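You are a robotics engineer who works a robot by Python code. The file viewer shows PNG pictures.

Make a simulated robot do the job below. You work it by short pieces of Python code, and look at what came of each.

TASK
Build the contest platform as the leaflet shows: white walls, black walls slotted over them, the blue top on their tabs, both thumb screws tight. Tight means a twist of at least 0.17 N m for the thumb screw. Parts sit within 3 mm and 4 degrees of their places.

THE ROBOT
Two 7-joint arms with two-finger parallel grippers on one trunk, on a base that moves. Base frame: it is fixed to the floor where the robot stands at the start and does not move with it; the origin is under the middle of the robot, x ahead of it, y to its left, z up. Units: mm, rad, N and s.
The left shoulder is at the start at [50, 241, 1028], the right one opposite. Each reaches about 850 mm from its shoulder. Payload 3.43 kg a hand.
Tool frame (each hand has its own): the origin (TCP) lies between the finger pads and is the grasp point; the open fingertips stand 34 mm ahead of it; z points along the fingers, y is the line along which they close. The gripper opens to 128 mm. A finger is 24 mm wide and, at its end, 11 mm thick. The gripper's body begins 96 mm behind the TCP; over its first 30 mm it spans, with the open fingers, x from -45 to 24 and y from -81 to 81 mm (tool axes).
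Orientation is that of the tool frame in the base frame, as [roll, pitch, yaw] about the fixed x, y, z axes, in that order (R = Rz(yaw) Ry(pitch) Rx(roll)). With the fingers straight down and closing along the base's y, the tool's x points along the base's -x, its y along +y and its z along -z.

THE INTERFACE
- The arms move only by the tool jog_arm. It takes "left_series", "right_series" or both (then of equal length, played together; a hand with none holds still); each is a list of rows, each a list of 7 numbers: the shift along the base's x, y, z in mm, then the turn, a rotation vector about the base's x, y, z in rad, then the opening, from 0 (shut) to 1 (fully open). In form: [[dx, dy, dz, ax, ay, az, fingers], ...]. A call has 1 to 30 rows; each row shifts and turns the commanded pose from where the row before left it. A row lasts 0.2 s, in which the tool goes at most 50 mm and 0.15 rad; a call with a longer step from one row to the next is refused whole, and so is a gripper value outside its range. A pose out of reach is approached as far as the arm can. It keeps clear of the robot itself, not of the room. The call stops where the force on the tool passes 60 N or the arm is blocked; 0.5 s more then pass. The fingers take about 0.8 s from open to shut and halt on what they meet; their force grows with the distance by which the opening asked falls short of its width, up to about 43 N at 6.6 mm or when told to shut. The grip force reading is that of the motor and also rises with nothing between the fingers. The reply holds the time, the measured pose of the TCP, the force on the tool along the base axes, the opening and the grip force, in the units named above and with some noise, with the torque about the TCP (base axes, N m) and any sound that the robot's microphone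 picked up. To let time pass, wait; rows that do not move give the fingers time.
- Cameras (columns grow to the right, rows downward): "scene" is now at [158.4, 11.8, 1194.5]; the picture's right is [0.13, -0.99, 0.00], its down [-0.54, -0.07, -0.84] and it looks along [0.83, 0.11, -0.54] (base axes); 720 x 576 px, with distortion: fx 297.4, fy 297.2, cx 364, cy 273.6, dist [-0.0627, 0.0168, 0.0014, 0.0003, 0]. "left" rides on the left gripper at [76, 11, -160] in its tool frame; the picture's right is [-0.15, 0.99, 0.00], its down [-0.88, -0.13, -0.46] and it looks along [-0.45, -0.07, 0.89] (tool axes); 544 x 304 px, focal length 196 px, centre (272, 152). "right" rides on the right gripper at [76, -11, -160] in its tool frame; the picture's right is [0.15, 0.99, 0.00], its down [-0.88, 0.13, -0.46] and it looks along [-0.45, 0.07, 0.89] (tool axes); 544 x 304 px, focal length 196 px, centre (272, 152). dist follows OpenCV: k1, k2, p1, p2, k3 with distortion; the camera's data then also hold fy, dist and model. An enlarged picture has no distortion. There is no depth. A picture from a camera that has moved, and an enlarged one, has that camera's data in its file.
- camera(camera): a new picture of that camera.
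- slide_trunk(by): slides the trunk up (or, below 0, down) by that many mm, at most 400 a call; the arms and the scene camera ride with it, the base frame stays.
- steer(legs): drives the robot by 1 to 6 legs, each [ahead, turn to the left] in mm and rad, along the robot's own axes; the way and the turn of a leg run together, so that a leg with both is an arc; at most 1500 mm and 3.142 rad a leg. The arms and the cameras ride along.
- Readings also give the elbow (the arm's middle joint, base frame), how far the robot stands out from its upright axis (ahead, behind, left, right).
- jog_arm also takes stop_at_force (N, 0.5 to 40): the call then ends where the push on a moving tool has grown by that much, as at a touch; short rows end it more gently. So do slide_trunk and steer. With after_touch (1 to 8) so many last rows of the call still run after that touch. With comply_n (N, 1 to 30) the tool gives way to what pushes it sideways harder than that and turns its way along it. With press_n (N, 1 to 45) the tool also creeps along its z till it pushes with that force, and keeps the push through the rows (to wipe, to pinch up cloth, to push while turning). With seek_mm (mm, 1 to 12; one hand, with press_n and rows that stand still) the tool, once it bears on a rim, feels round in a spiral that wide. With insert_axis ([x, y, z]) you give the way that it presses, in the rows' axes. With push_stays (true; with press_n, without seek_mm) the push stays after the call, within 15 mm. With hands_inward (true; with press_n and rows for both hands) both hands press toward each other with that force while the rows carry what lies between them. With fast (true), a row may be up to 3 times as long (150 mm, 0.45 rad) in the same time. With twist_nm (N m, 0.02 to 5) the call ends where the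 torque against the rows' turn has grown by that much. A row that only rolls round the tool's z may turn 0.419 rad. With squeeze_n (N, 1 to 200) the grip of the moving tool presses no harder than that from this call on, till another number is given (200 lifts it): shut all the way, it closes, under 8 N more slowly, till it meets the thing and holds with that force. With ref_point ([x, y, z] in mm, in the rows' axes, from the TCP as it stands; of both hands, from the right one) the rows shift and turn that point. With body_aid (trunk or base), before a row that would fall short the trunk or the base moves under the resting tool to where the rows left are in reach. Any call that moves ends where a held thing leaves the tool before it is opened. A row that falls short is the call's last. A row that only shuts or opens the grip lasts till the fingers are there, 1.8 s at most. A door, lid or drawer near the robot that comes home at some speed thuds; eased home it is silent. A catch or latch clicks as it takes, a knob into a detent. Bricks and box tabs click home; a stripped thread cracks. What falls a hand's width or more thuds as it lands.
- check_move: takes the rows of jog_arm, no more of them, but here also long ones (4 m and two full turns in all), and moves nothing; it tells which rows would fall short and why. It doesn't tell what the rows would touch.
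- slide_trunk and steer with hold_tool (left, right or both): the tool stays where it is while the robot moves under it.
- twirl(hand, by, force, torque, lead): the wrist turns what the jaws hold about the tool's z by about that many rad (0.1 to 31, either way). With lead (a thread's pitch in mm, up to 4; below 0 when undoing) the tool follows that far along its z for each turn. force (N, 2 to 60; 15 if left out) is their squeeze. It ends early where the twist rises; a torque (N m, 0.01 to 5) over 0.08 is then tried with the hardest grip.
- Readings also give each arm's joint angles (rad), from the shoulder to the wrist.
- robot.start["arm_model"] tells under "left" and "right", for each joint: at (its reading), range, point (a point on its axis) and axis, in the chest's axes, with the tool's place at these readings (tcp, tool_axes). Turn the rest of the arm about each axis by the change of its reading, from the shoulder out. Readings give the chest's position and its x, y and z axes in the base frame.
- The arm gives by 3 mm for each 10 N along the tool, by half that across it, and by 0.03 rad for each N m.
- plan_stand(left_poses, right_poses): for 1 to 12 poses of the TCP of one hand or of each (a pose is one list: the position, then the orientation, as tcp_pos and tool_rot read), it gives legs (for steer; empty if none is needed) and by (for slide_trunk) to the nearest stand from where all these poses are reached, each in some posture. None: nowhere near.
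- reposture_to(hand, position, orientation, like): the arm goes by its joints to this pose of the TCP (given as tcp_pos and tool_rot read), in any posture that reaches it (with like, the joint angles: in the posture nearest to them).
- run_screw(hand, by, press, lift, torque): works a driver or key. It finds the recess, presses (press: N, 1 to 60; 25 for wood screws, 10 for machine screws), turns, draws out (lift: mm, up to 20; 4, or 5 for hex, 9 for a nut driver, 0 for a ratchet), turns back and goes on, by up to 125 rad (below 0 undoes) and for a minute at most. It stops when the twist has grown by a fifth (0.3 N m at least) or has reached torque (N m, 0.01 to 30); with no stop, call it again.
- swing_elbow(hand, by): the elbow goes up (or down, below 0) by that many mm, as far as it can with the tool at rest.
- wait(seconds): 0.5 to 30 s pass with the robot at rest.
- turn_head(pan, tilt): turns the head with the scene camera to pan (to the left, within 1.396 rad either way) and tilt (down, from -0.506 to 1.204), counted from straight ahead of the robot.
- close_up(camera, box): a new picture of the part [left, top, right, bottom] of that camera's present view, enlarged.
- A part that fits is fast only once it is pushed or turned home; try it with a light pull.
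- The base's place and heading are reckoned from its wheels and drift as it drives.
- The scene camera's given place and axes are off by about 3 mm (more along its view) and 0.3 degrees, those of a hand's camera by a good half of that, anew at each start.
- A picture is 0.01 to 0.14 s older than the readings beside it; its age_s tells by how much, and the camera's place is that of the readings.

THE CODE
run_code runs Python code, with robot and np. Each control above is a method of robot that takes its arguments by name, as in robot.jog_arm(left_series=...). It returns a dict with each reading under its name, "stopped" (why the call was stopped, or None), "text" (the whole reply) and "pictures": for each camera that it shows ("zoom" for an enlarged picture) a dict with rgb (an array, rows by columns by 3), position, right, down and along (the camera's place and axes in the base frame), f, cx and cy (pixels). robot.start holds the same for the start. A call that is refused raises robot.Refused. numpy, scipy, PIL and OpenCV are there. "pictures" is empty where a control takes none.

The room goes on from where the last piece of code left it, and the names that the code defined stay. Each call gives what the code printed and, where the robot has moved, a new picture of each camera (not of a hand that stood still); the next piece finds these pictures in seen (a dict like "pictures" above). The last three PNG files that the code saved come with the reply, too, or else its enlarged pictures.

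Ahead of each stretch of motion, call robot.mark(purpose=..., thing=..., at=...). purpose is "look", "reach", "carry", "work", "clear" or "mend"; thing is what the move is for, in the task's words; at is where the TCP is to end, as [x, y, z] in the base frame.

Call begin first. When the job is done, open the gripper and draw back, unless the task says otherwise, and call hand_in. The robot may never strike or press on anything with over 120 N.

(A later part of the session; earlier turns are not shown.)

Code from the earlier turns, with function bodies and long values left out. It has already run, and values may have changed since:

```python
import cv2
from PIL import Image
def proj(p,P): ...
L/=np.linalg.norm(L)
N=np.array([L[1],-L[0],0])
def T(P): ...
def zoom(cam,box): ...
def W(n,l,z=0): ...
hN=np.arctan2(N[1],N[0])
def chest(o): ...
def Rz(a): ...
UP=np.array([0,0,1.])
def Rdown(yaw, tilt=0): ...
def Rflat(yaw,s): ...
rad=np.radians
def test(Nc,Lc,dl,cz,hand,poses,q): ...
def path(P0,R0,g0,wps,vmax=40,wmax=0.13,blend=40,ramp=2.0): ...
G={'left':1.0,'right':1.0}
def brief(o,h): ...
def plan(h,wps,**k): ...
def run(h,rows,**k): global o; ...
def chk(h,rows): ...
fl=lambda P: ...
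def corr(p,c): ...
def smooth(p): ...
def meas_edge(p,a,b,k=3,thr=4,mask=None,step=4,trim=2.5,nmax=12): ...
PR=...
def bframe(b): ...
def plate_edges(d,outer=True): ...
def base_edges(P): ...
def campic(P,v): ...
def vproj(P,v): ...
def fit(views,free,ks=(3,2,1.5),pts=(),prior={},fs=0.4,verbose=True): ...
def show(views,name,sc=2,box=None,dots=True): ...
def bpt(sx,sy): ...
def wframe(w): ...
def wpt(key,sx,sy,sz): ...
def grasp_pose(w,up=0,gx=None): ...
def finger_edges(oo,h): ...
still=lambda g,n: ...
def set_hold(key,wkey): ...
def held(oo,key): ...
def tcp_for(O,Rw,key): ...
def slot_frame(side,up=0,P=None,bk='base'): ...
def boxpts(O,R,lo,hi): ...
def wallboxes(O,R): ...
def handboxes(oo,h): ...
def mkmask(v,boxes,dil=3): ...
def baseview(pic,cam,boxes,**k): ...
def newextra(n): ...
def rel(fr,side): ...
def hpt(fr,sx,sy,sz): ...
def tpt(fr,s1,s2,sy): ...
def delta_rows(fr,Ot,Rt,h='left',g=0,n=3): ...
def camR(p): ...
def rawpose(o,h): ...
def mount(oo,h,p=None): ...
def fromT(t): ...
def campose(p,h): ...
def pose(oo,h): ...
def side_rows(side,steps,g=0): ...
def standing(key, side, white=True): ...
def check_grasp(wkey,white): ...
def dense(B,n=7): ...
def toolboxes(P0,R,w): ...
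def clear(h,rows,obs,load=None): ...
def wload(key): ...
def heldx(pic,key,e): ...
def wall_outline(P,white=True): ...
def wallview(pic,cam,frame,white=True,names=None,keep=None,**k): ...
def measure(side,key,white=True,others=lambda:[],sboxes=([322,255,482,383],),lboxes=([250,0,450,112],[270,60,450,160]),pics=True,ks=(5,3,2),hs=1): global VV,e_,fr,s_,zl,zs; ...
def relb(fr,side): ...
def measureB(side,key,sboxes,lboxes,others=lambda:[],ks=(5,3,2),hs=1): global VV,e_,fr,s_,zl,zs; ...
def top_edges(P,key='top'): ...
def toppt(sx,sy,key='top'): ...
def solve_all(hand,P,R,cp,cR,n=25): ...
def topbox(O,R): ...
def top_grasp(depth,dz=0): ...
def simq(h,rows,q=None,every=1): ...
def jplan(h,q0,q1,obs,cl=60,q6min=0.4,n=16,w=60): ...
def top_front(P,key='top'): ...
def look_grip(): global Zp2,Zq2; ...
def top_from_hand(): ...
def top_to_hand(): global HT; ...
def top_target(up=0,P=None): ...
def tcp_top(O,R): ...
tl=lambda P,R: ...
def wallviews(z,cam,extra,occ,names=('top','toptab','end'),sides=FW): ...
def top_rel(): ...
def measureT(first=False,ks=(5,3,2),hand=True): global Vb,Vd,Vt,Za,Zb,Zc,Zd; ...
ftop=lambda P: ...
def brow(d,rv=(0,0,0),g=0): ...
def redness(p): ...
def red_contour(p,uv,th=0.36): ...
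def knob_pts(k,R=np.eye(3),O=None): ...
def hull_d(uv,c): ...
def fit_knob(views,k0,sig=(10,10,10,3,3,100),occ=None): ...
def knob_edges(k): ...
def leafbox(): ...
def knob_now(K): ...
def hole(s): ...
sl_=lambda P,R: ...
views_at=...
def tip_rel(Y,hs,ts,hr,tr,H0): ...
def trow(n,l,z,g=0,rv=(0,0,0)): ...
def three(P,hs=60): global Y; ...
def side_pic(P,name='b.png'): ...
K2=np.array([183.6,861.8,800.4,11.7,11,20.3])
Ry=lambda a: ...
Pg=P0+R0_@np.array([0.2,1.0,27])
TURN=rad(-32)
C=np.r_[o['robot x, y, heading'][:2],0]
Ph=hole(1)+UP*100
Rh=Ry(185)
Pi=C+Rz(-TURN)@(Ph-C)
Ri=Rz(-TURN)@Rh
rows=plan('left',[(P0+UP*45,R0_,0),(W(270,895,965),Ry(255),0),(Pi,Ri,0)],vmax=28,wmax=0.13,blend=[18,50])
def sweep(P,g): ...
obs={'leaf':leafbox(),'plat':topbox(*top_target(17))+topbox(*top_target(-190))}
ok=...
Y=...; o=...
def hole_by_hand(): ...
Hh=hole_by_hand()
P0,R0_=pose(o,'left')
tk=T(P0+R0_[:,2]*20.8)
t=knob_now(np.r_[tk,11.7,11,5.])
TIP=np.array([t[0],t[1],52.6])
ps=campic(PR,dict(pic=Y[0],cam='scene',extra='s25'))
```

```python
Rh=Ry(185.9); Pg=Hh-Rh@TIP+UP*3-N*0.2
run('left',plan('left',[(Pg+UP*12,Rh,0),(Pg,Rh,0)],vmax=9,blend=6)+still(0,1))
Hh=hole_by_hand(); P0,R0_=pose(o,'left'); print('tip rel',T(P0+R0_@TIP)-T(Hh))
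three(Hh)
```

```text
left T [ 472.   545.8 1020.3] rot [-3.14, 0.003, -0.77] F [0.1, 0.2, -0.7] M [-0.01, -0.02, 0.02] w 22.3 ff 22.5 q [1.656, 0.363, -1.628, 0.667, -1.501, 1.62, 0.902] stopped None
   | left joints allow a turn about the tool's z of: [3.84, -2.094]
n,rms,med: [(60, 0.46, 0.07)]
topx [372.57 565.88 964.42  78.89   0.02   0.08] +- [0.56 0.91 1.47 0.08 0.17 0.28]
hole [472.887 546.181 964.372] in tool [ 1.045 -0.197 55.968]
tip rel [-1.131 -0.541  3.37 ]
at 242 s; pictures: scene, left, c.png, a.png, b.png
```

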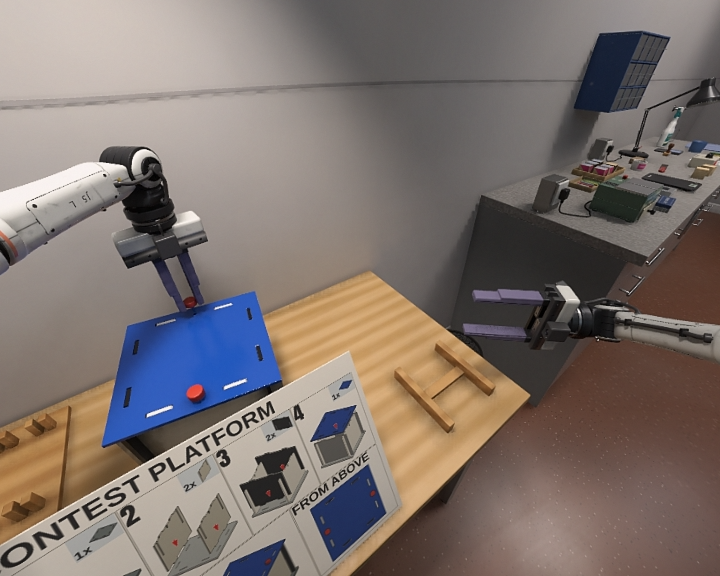

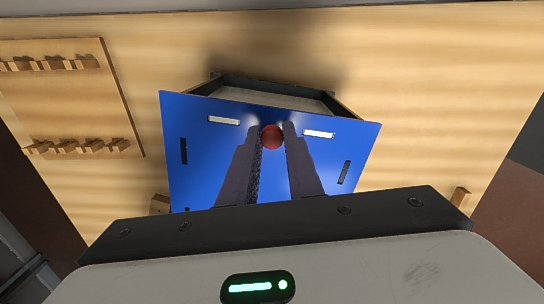

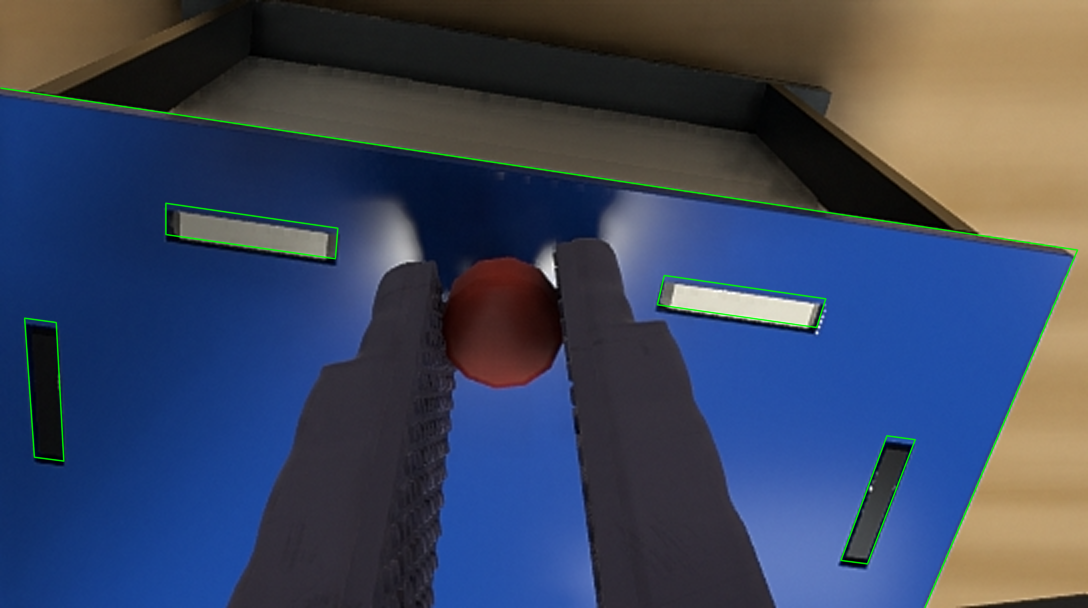

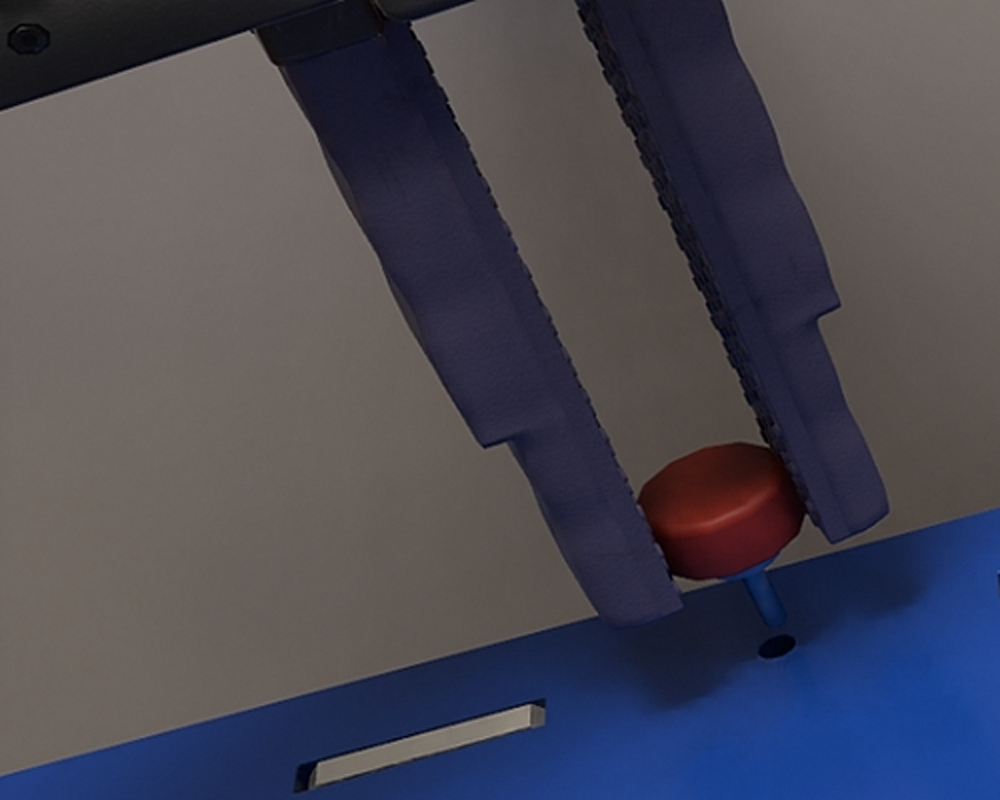

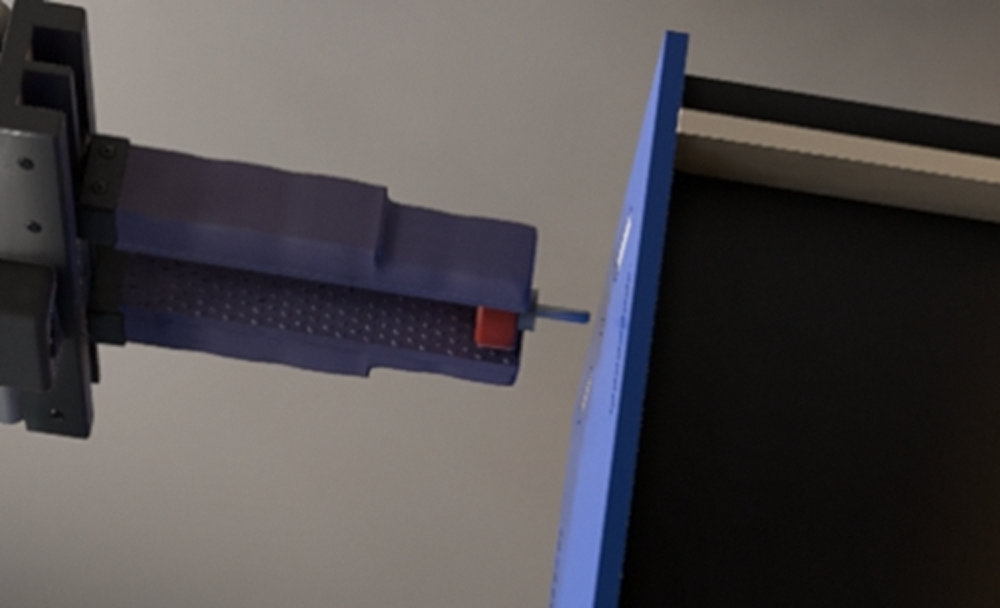

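```python
dt=tip_rel(Y,(777,646),(776,620),(603,324),(589,317.5),Hh)
n_,l_=-(dt@N),-(dt@L)
run('left',[trow(n_*0.4,l_*0.45,-1.2)]*2+still(0,1)); print(T(pose(o,'left')[0]))
Y=views_at(Hh+UP*20,hs=60)
Image.fromarray(np.hstack([cv2.resize(Y[0]['rgb'][280:360,350:430],None,fx=8,fy=8,interpolation=cv2.INTER_CUBIC),cv2.resize(Y[1]['rgb'][120:200,250:330],None,fx=8,fy=8,interpolation=cv2.INTER_CUBIC)])).point(lambda v:min(255,int(v*1.5))).save('a.png')
```

```text
offsets px [-3.8 -1.4] [ 3.7 -6. ] rel N,L,z [ 0.68 -1.43  4.62] [0.24 0.24]
left T [ 471.6  547.8 1018.2] rot [-3.14, 0.003, -0.768] F [-1.0, 0.5, -1.1] M [0.0, 0.01, 0.01] w 22.3 ff 23.1 q [1.655, 0.375, -1.628, 0.688, -1.501, 1.616, 0.913] stopped None
   | left joints allow a turn about the tool's z of: [3.84, -2.094]
[ 471.551  547.764 1018.154]
at 242 s; pictures: scene, a.png
```

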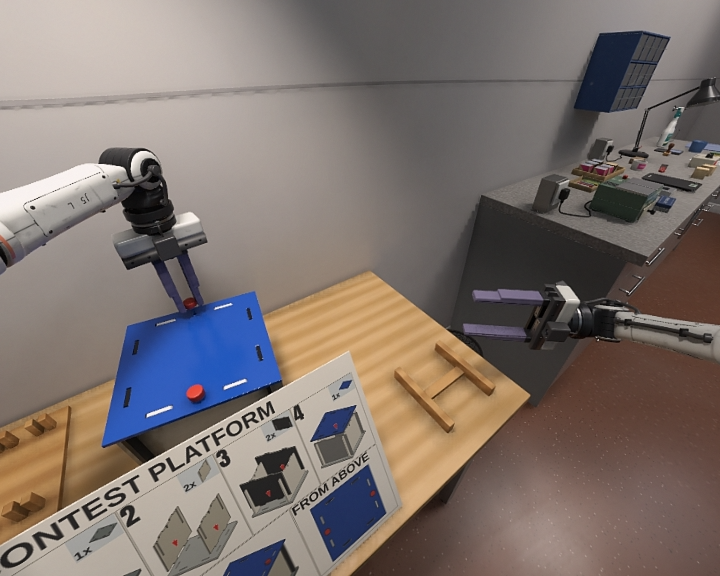

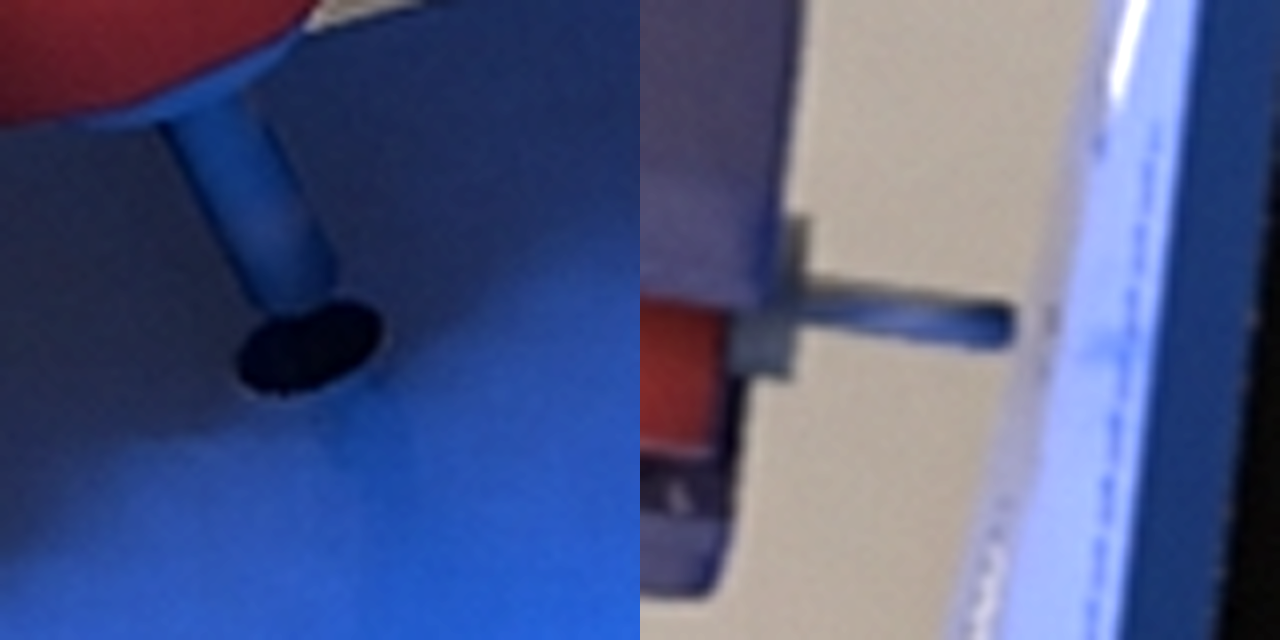

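```python
run('left',[trow(-0.4,0.15,-0.7),trow(-0.3,0.1,-1)]+[trow(0,0,-1.5)]*11+still(0,2),stop_at_force=4); print(T(pose(o,'left')[0]))
def close2():
    global Y
    Y=views_at(Hh+UP*20,hs=60)
    Image.fromarray(np.hstack([cv2.resize(Y[0]['rgb'][220:380,300:460],None,fx=4,fy=4,interpolation=cv2.INTER_CUBIC),cv2.resize(Y[1]['rgb'][120:200,250:330],None,fx=8,fy=8,interpolation=cv2.INTER_CUBIC)])).point(lambda v:min(255,int(v*1.4))).save('a.png')
close2()
```

```text
left T [ 471.2  544.6 1001.6] rot [-3.14, 0.003, -0.77] F [-2.5, -0.5, 0.6] M [0.05, -0.02, 0.04] w 22.3 ff 23.7 q [1.63, 0.382, -1.632, 0.702, -1.504, 1.592, 0.918] stopped stopped in row 13 (left hand): the force on the tool changed by as much as was asked; the commanded pose now lies on the row's line, as far along as the tool got
   | left joints allow a turn about the tool's z of: [3.84, -2.094]
   | stopped in row 13 (left hand): the force on the tool changed by as much as was asked; the commanded pose now lies on the row's line, as far along as the tool got
[ 471.184  544.565 1001.647]
at 245 s; pictures: scene, left, a.png
```

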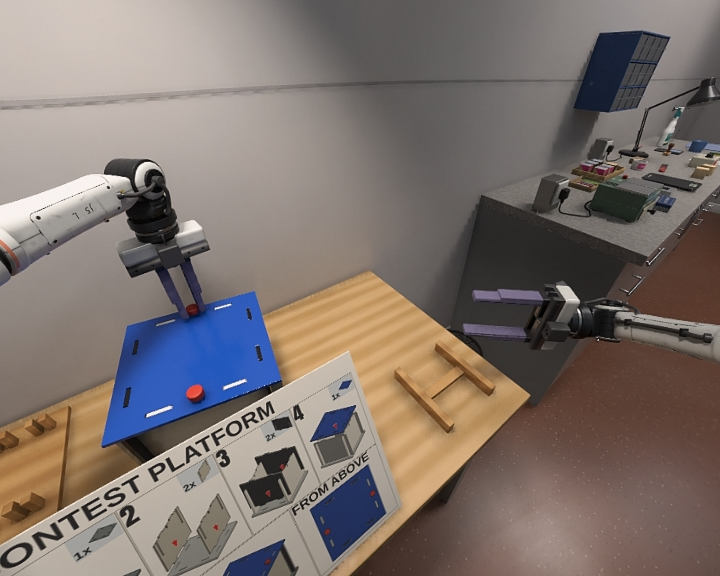

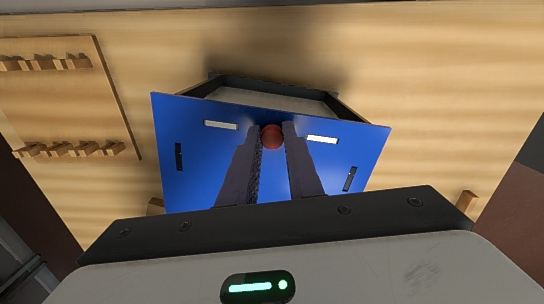

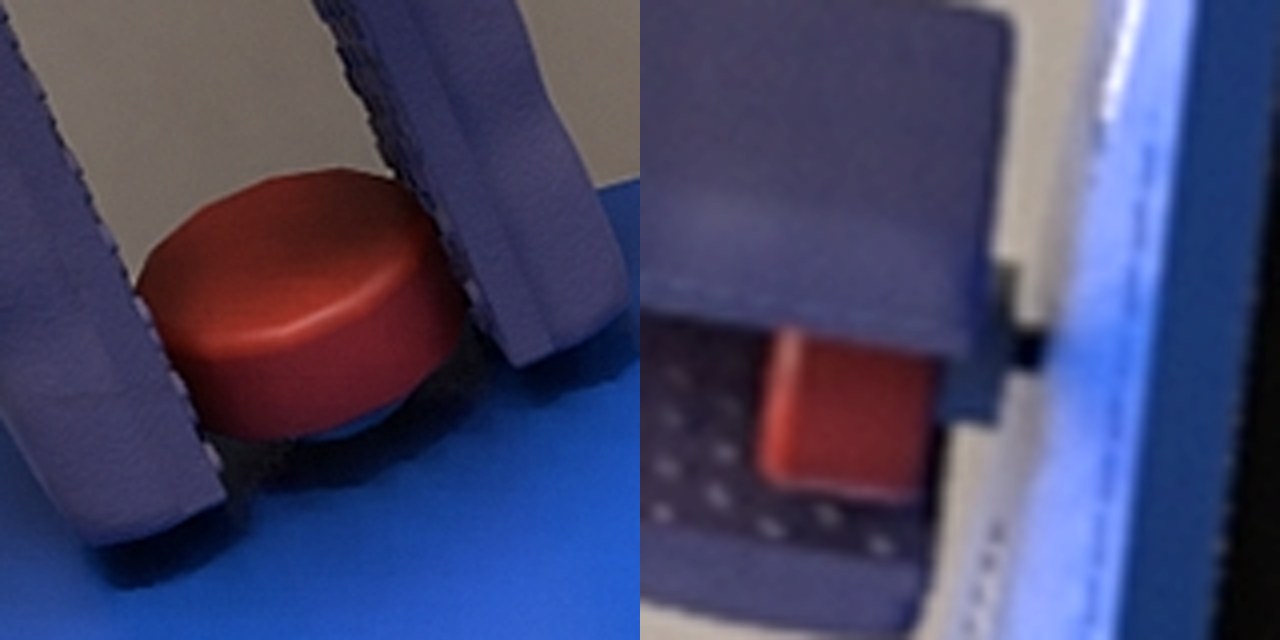

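```python
P0,R0_=pose(o,'left')
robot.mark(purpose='work',thing='second thumb screw',at=fl(P0-UP*2.8))
rows=[fl(np.r_[0,0,0,R0_[:,2]*a,0]) for a in [0,0.15,0.3]+[0.4]*6+[0.25]]
rows[0][:3]=fl(-N*0.2-L*0.3)
run('left',rows,press_n=3,twist_nm=0.12); print(T(pose(o,'left')[0]),T(np.array(o['left_elbow'])))
close2()
```

```text
left T [ 472.   546.  1002.5] rot [3.141, -0.004, 2.411] F [-1.7, -0.2, 3.5] M [-0.07, 0.1, 0.01] w 22.3 ff 23.0 q [1.614, 0.384, -1.587, 0.703, -1.541, 1.602, -2.183] stopped None
   | left joints allow a turn about the tool's z of: [0.698, -5.061]
[ 471.953  545.956 1002.475] [ 248.952  751.126 1229.9  ]
at 248 s; pictures: scene, left, a.png
```

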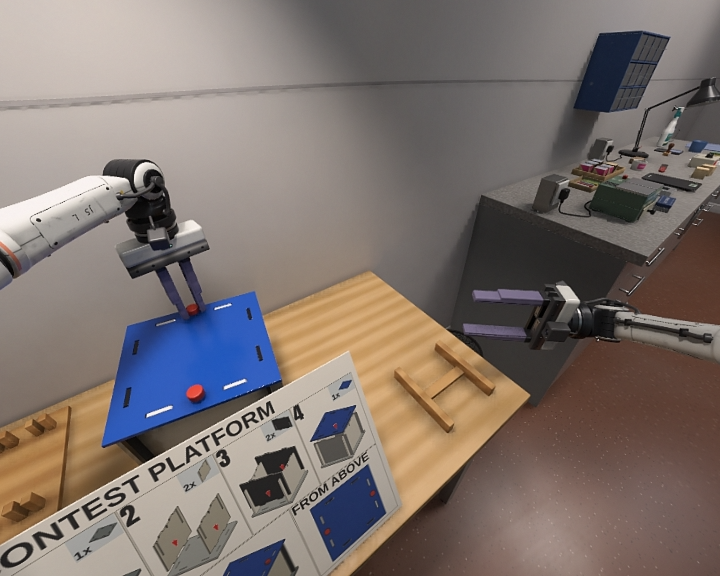

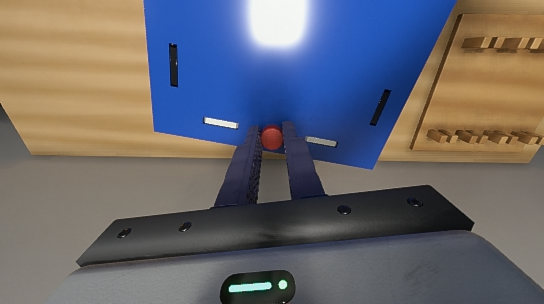

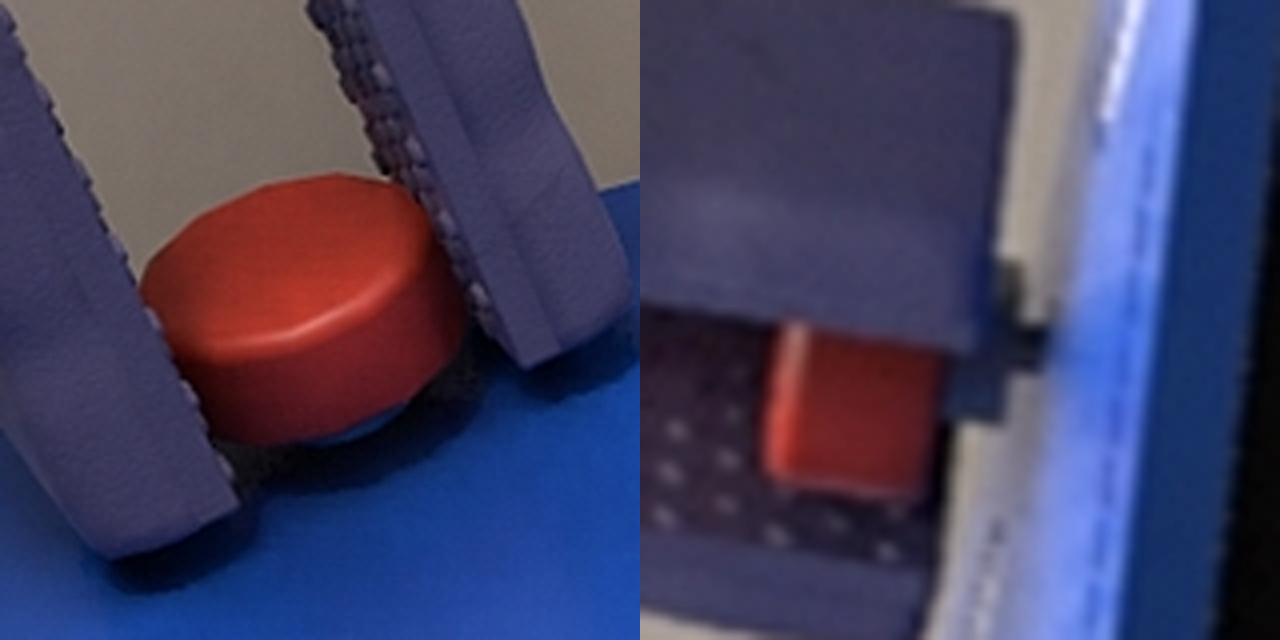

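```python
o=robot.twirl(hand='left',by=28,force=15,torque=0.25,lead=0.7); brief(o,'left'); print(T(pose(o,'left')[0]))
close2()
```

```text
left T [ 472.   547.3 1001.2] rot [3.134, 0.002, -1.284] F [-0.4, 0.0, 0.7] M [-0.03, 0.0, 0.0] w 36.1 ff 0.2 q [1.576, 0.387, -1.482, 0.709, -1.63, 1.634, 0.405] stopped the twist at the wrist rose to the torque asked for
   | left_mean force: [-0.12, 0.26, 0.29]
   | right_mean force: [-0.15, -0.01, -0.09]
   | fingers rolled: 22.41
   | strokes: 11
   | stopped: the twist at the wrist rose to the torque asked for
[ 472.008  547.316 1001.236]
at 319 s; pictures: scene, left, a.png
```

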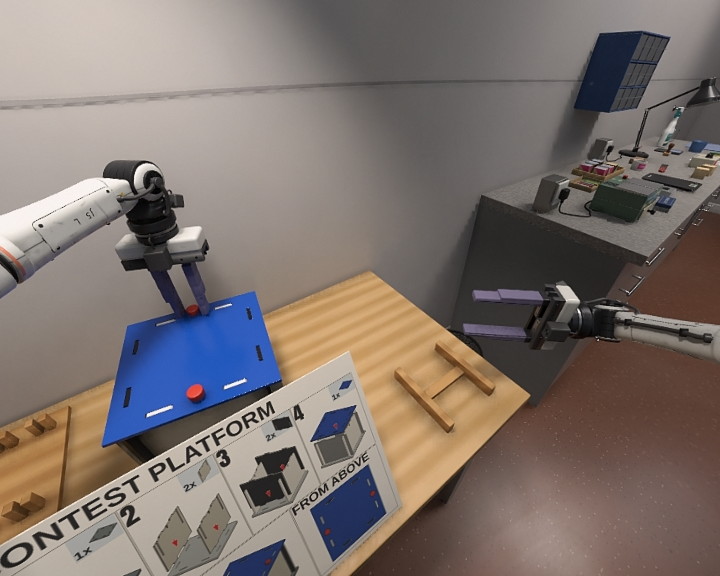

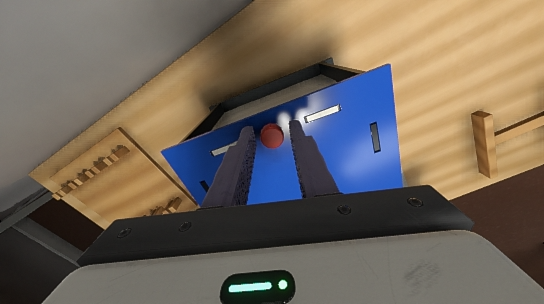

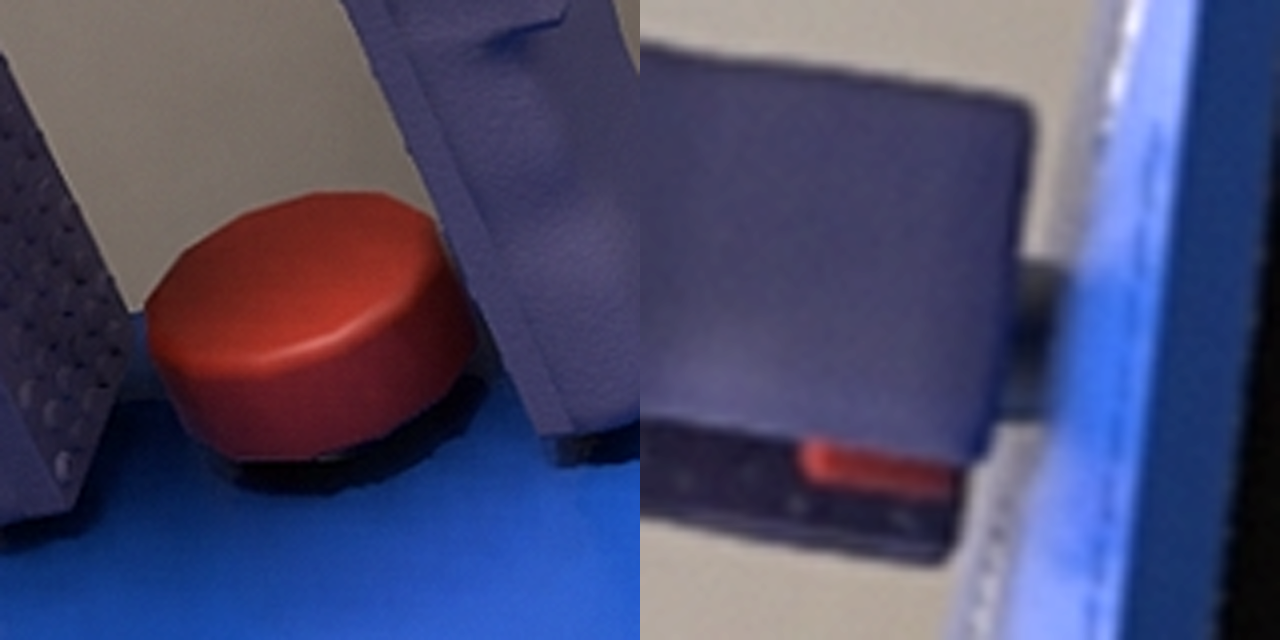

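```python
P0,R0_=pose(o,'left'); G['left']=0.28; Pe=W(400,690,1150)
rows=plan('left',[(P0+UP*50,R0_,0.45),(Pe,R0_,1.0)],vmax=28,blend=25)
if 'every row' in chk('left',rows):
    robot.mark(purpose='clear',thing='contest platform',at=fl(Pe))
    run('left',rows)
za=zoom('scene',[90,280,310,456]); zb=zoom('right',[225,55,405,156]); zc=zoom('left',[230,0,530,168])
v=dict(pic=za,cam='scene',extra='s25',edges=top_edges); fit([v],['top'],ks=(5,2),prior={'top':(PR['top'].copy(),np.array([3,3,3,1,1,1.]))}); top_rel()
for z,n in ((za,'a'),(zb,'b'),(zc,'c')): Image.fromarray(cv2.resize(z['rgb'],None,fx=1.7,fy=1.7,interpolation=cv2.INTER_CUBIC)).point(lambda v:min(255,int(255*(v/255)**0.75))).save(n+'.png')
```

```text
11 every row is in reach
left T [ 399.8  688.  1151. ] rot [3.139, 0.002, -1.284] F [1.0, 0.7, -1.1] M [-0.02, 0.02, -0.03] w 127.9 ff 0.1 q [1.922, 0.899, -1.56, 1.365, -1.407, 1.894, 0.579] stopped None
   | left joints allow a turn about the tool's z of: [3.491, -2.443]
n,rms,med: [(246, 0.62, 0.3)]
top [371.85 564.88 963.5   78.86   0.1   -0.08] +- [0.12 0.03 0.11 0.02 0.03 0.04]
top offset (far,left,up) [ 0.32 -0.34  0.06] rot mrad [1.3 1.7 0.7] {'far': -0.11, 'near': 0.23, 'left': 0.19, 'right': -0.08}
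at 321 s; pictures: scene, left, a.png, b.png, c.png
```

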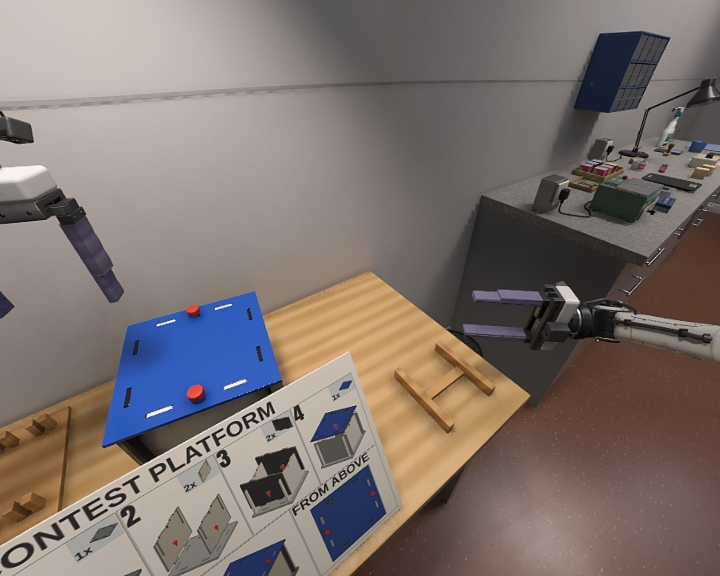

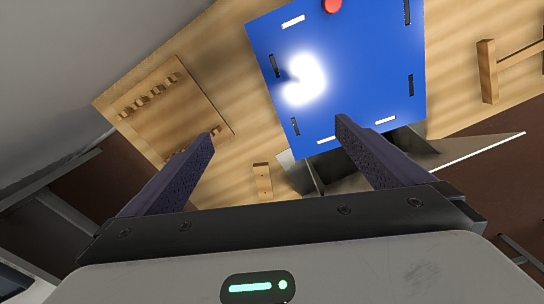

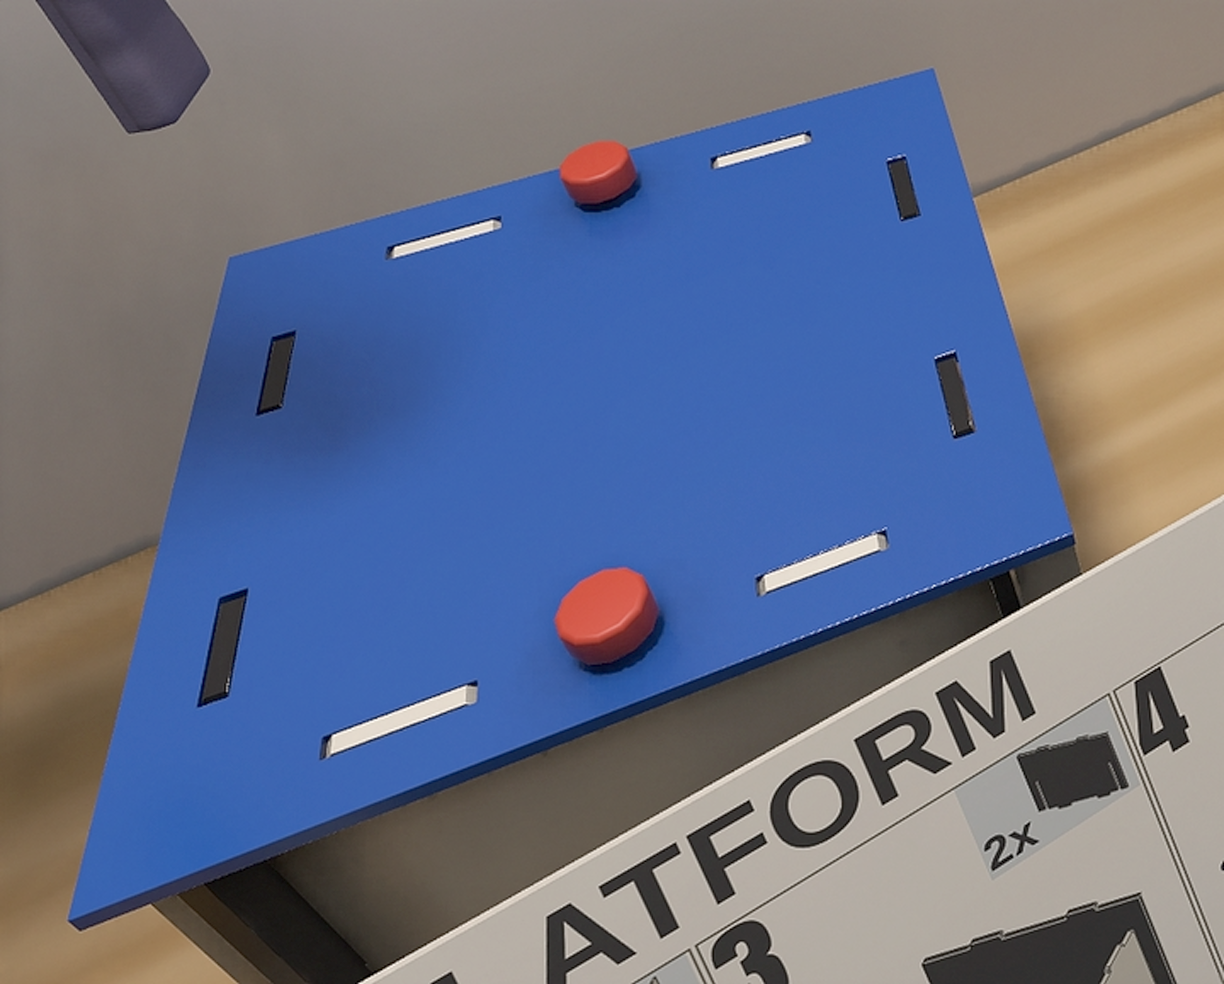

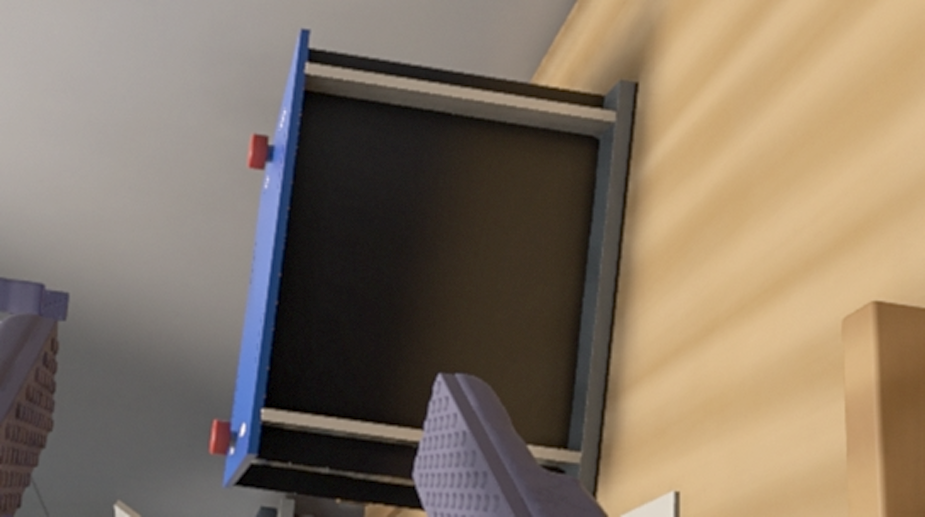

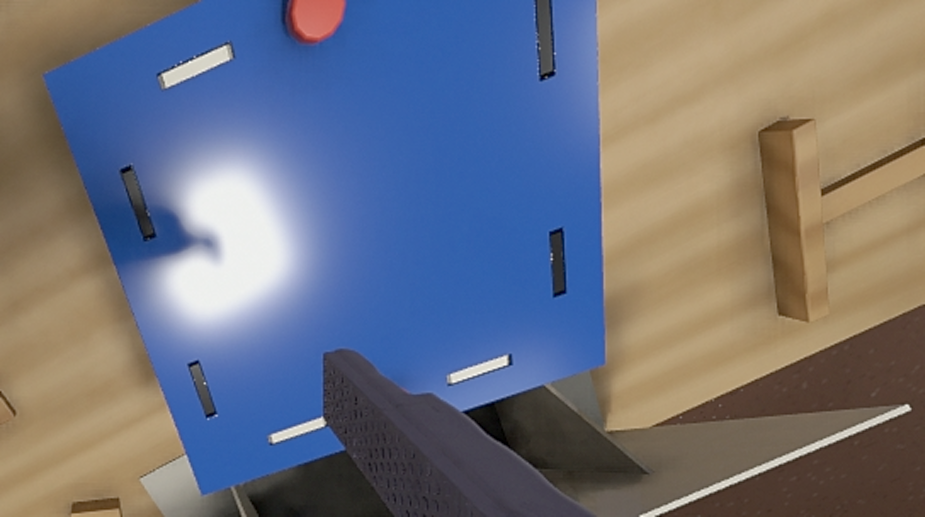

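Request:
hand_in()

```text
Handed in.
```

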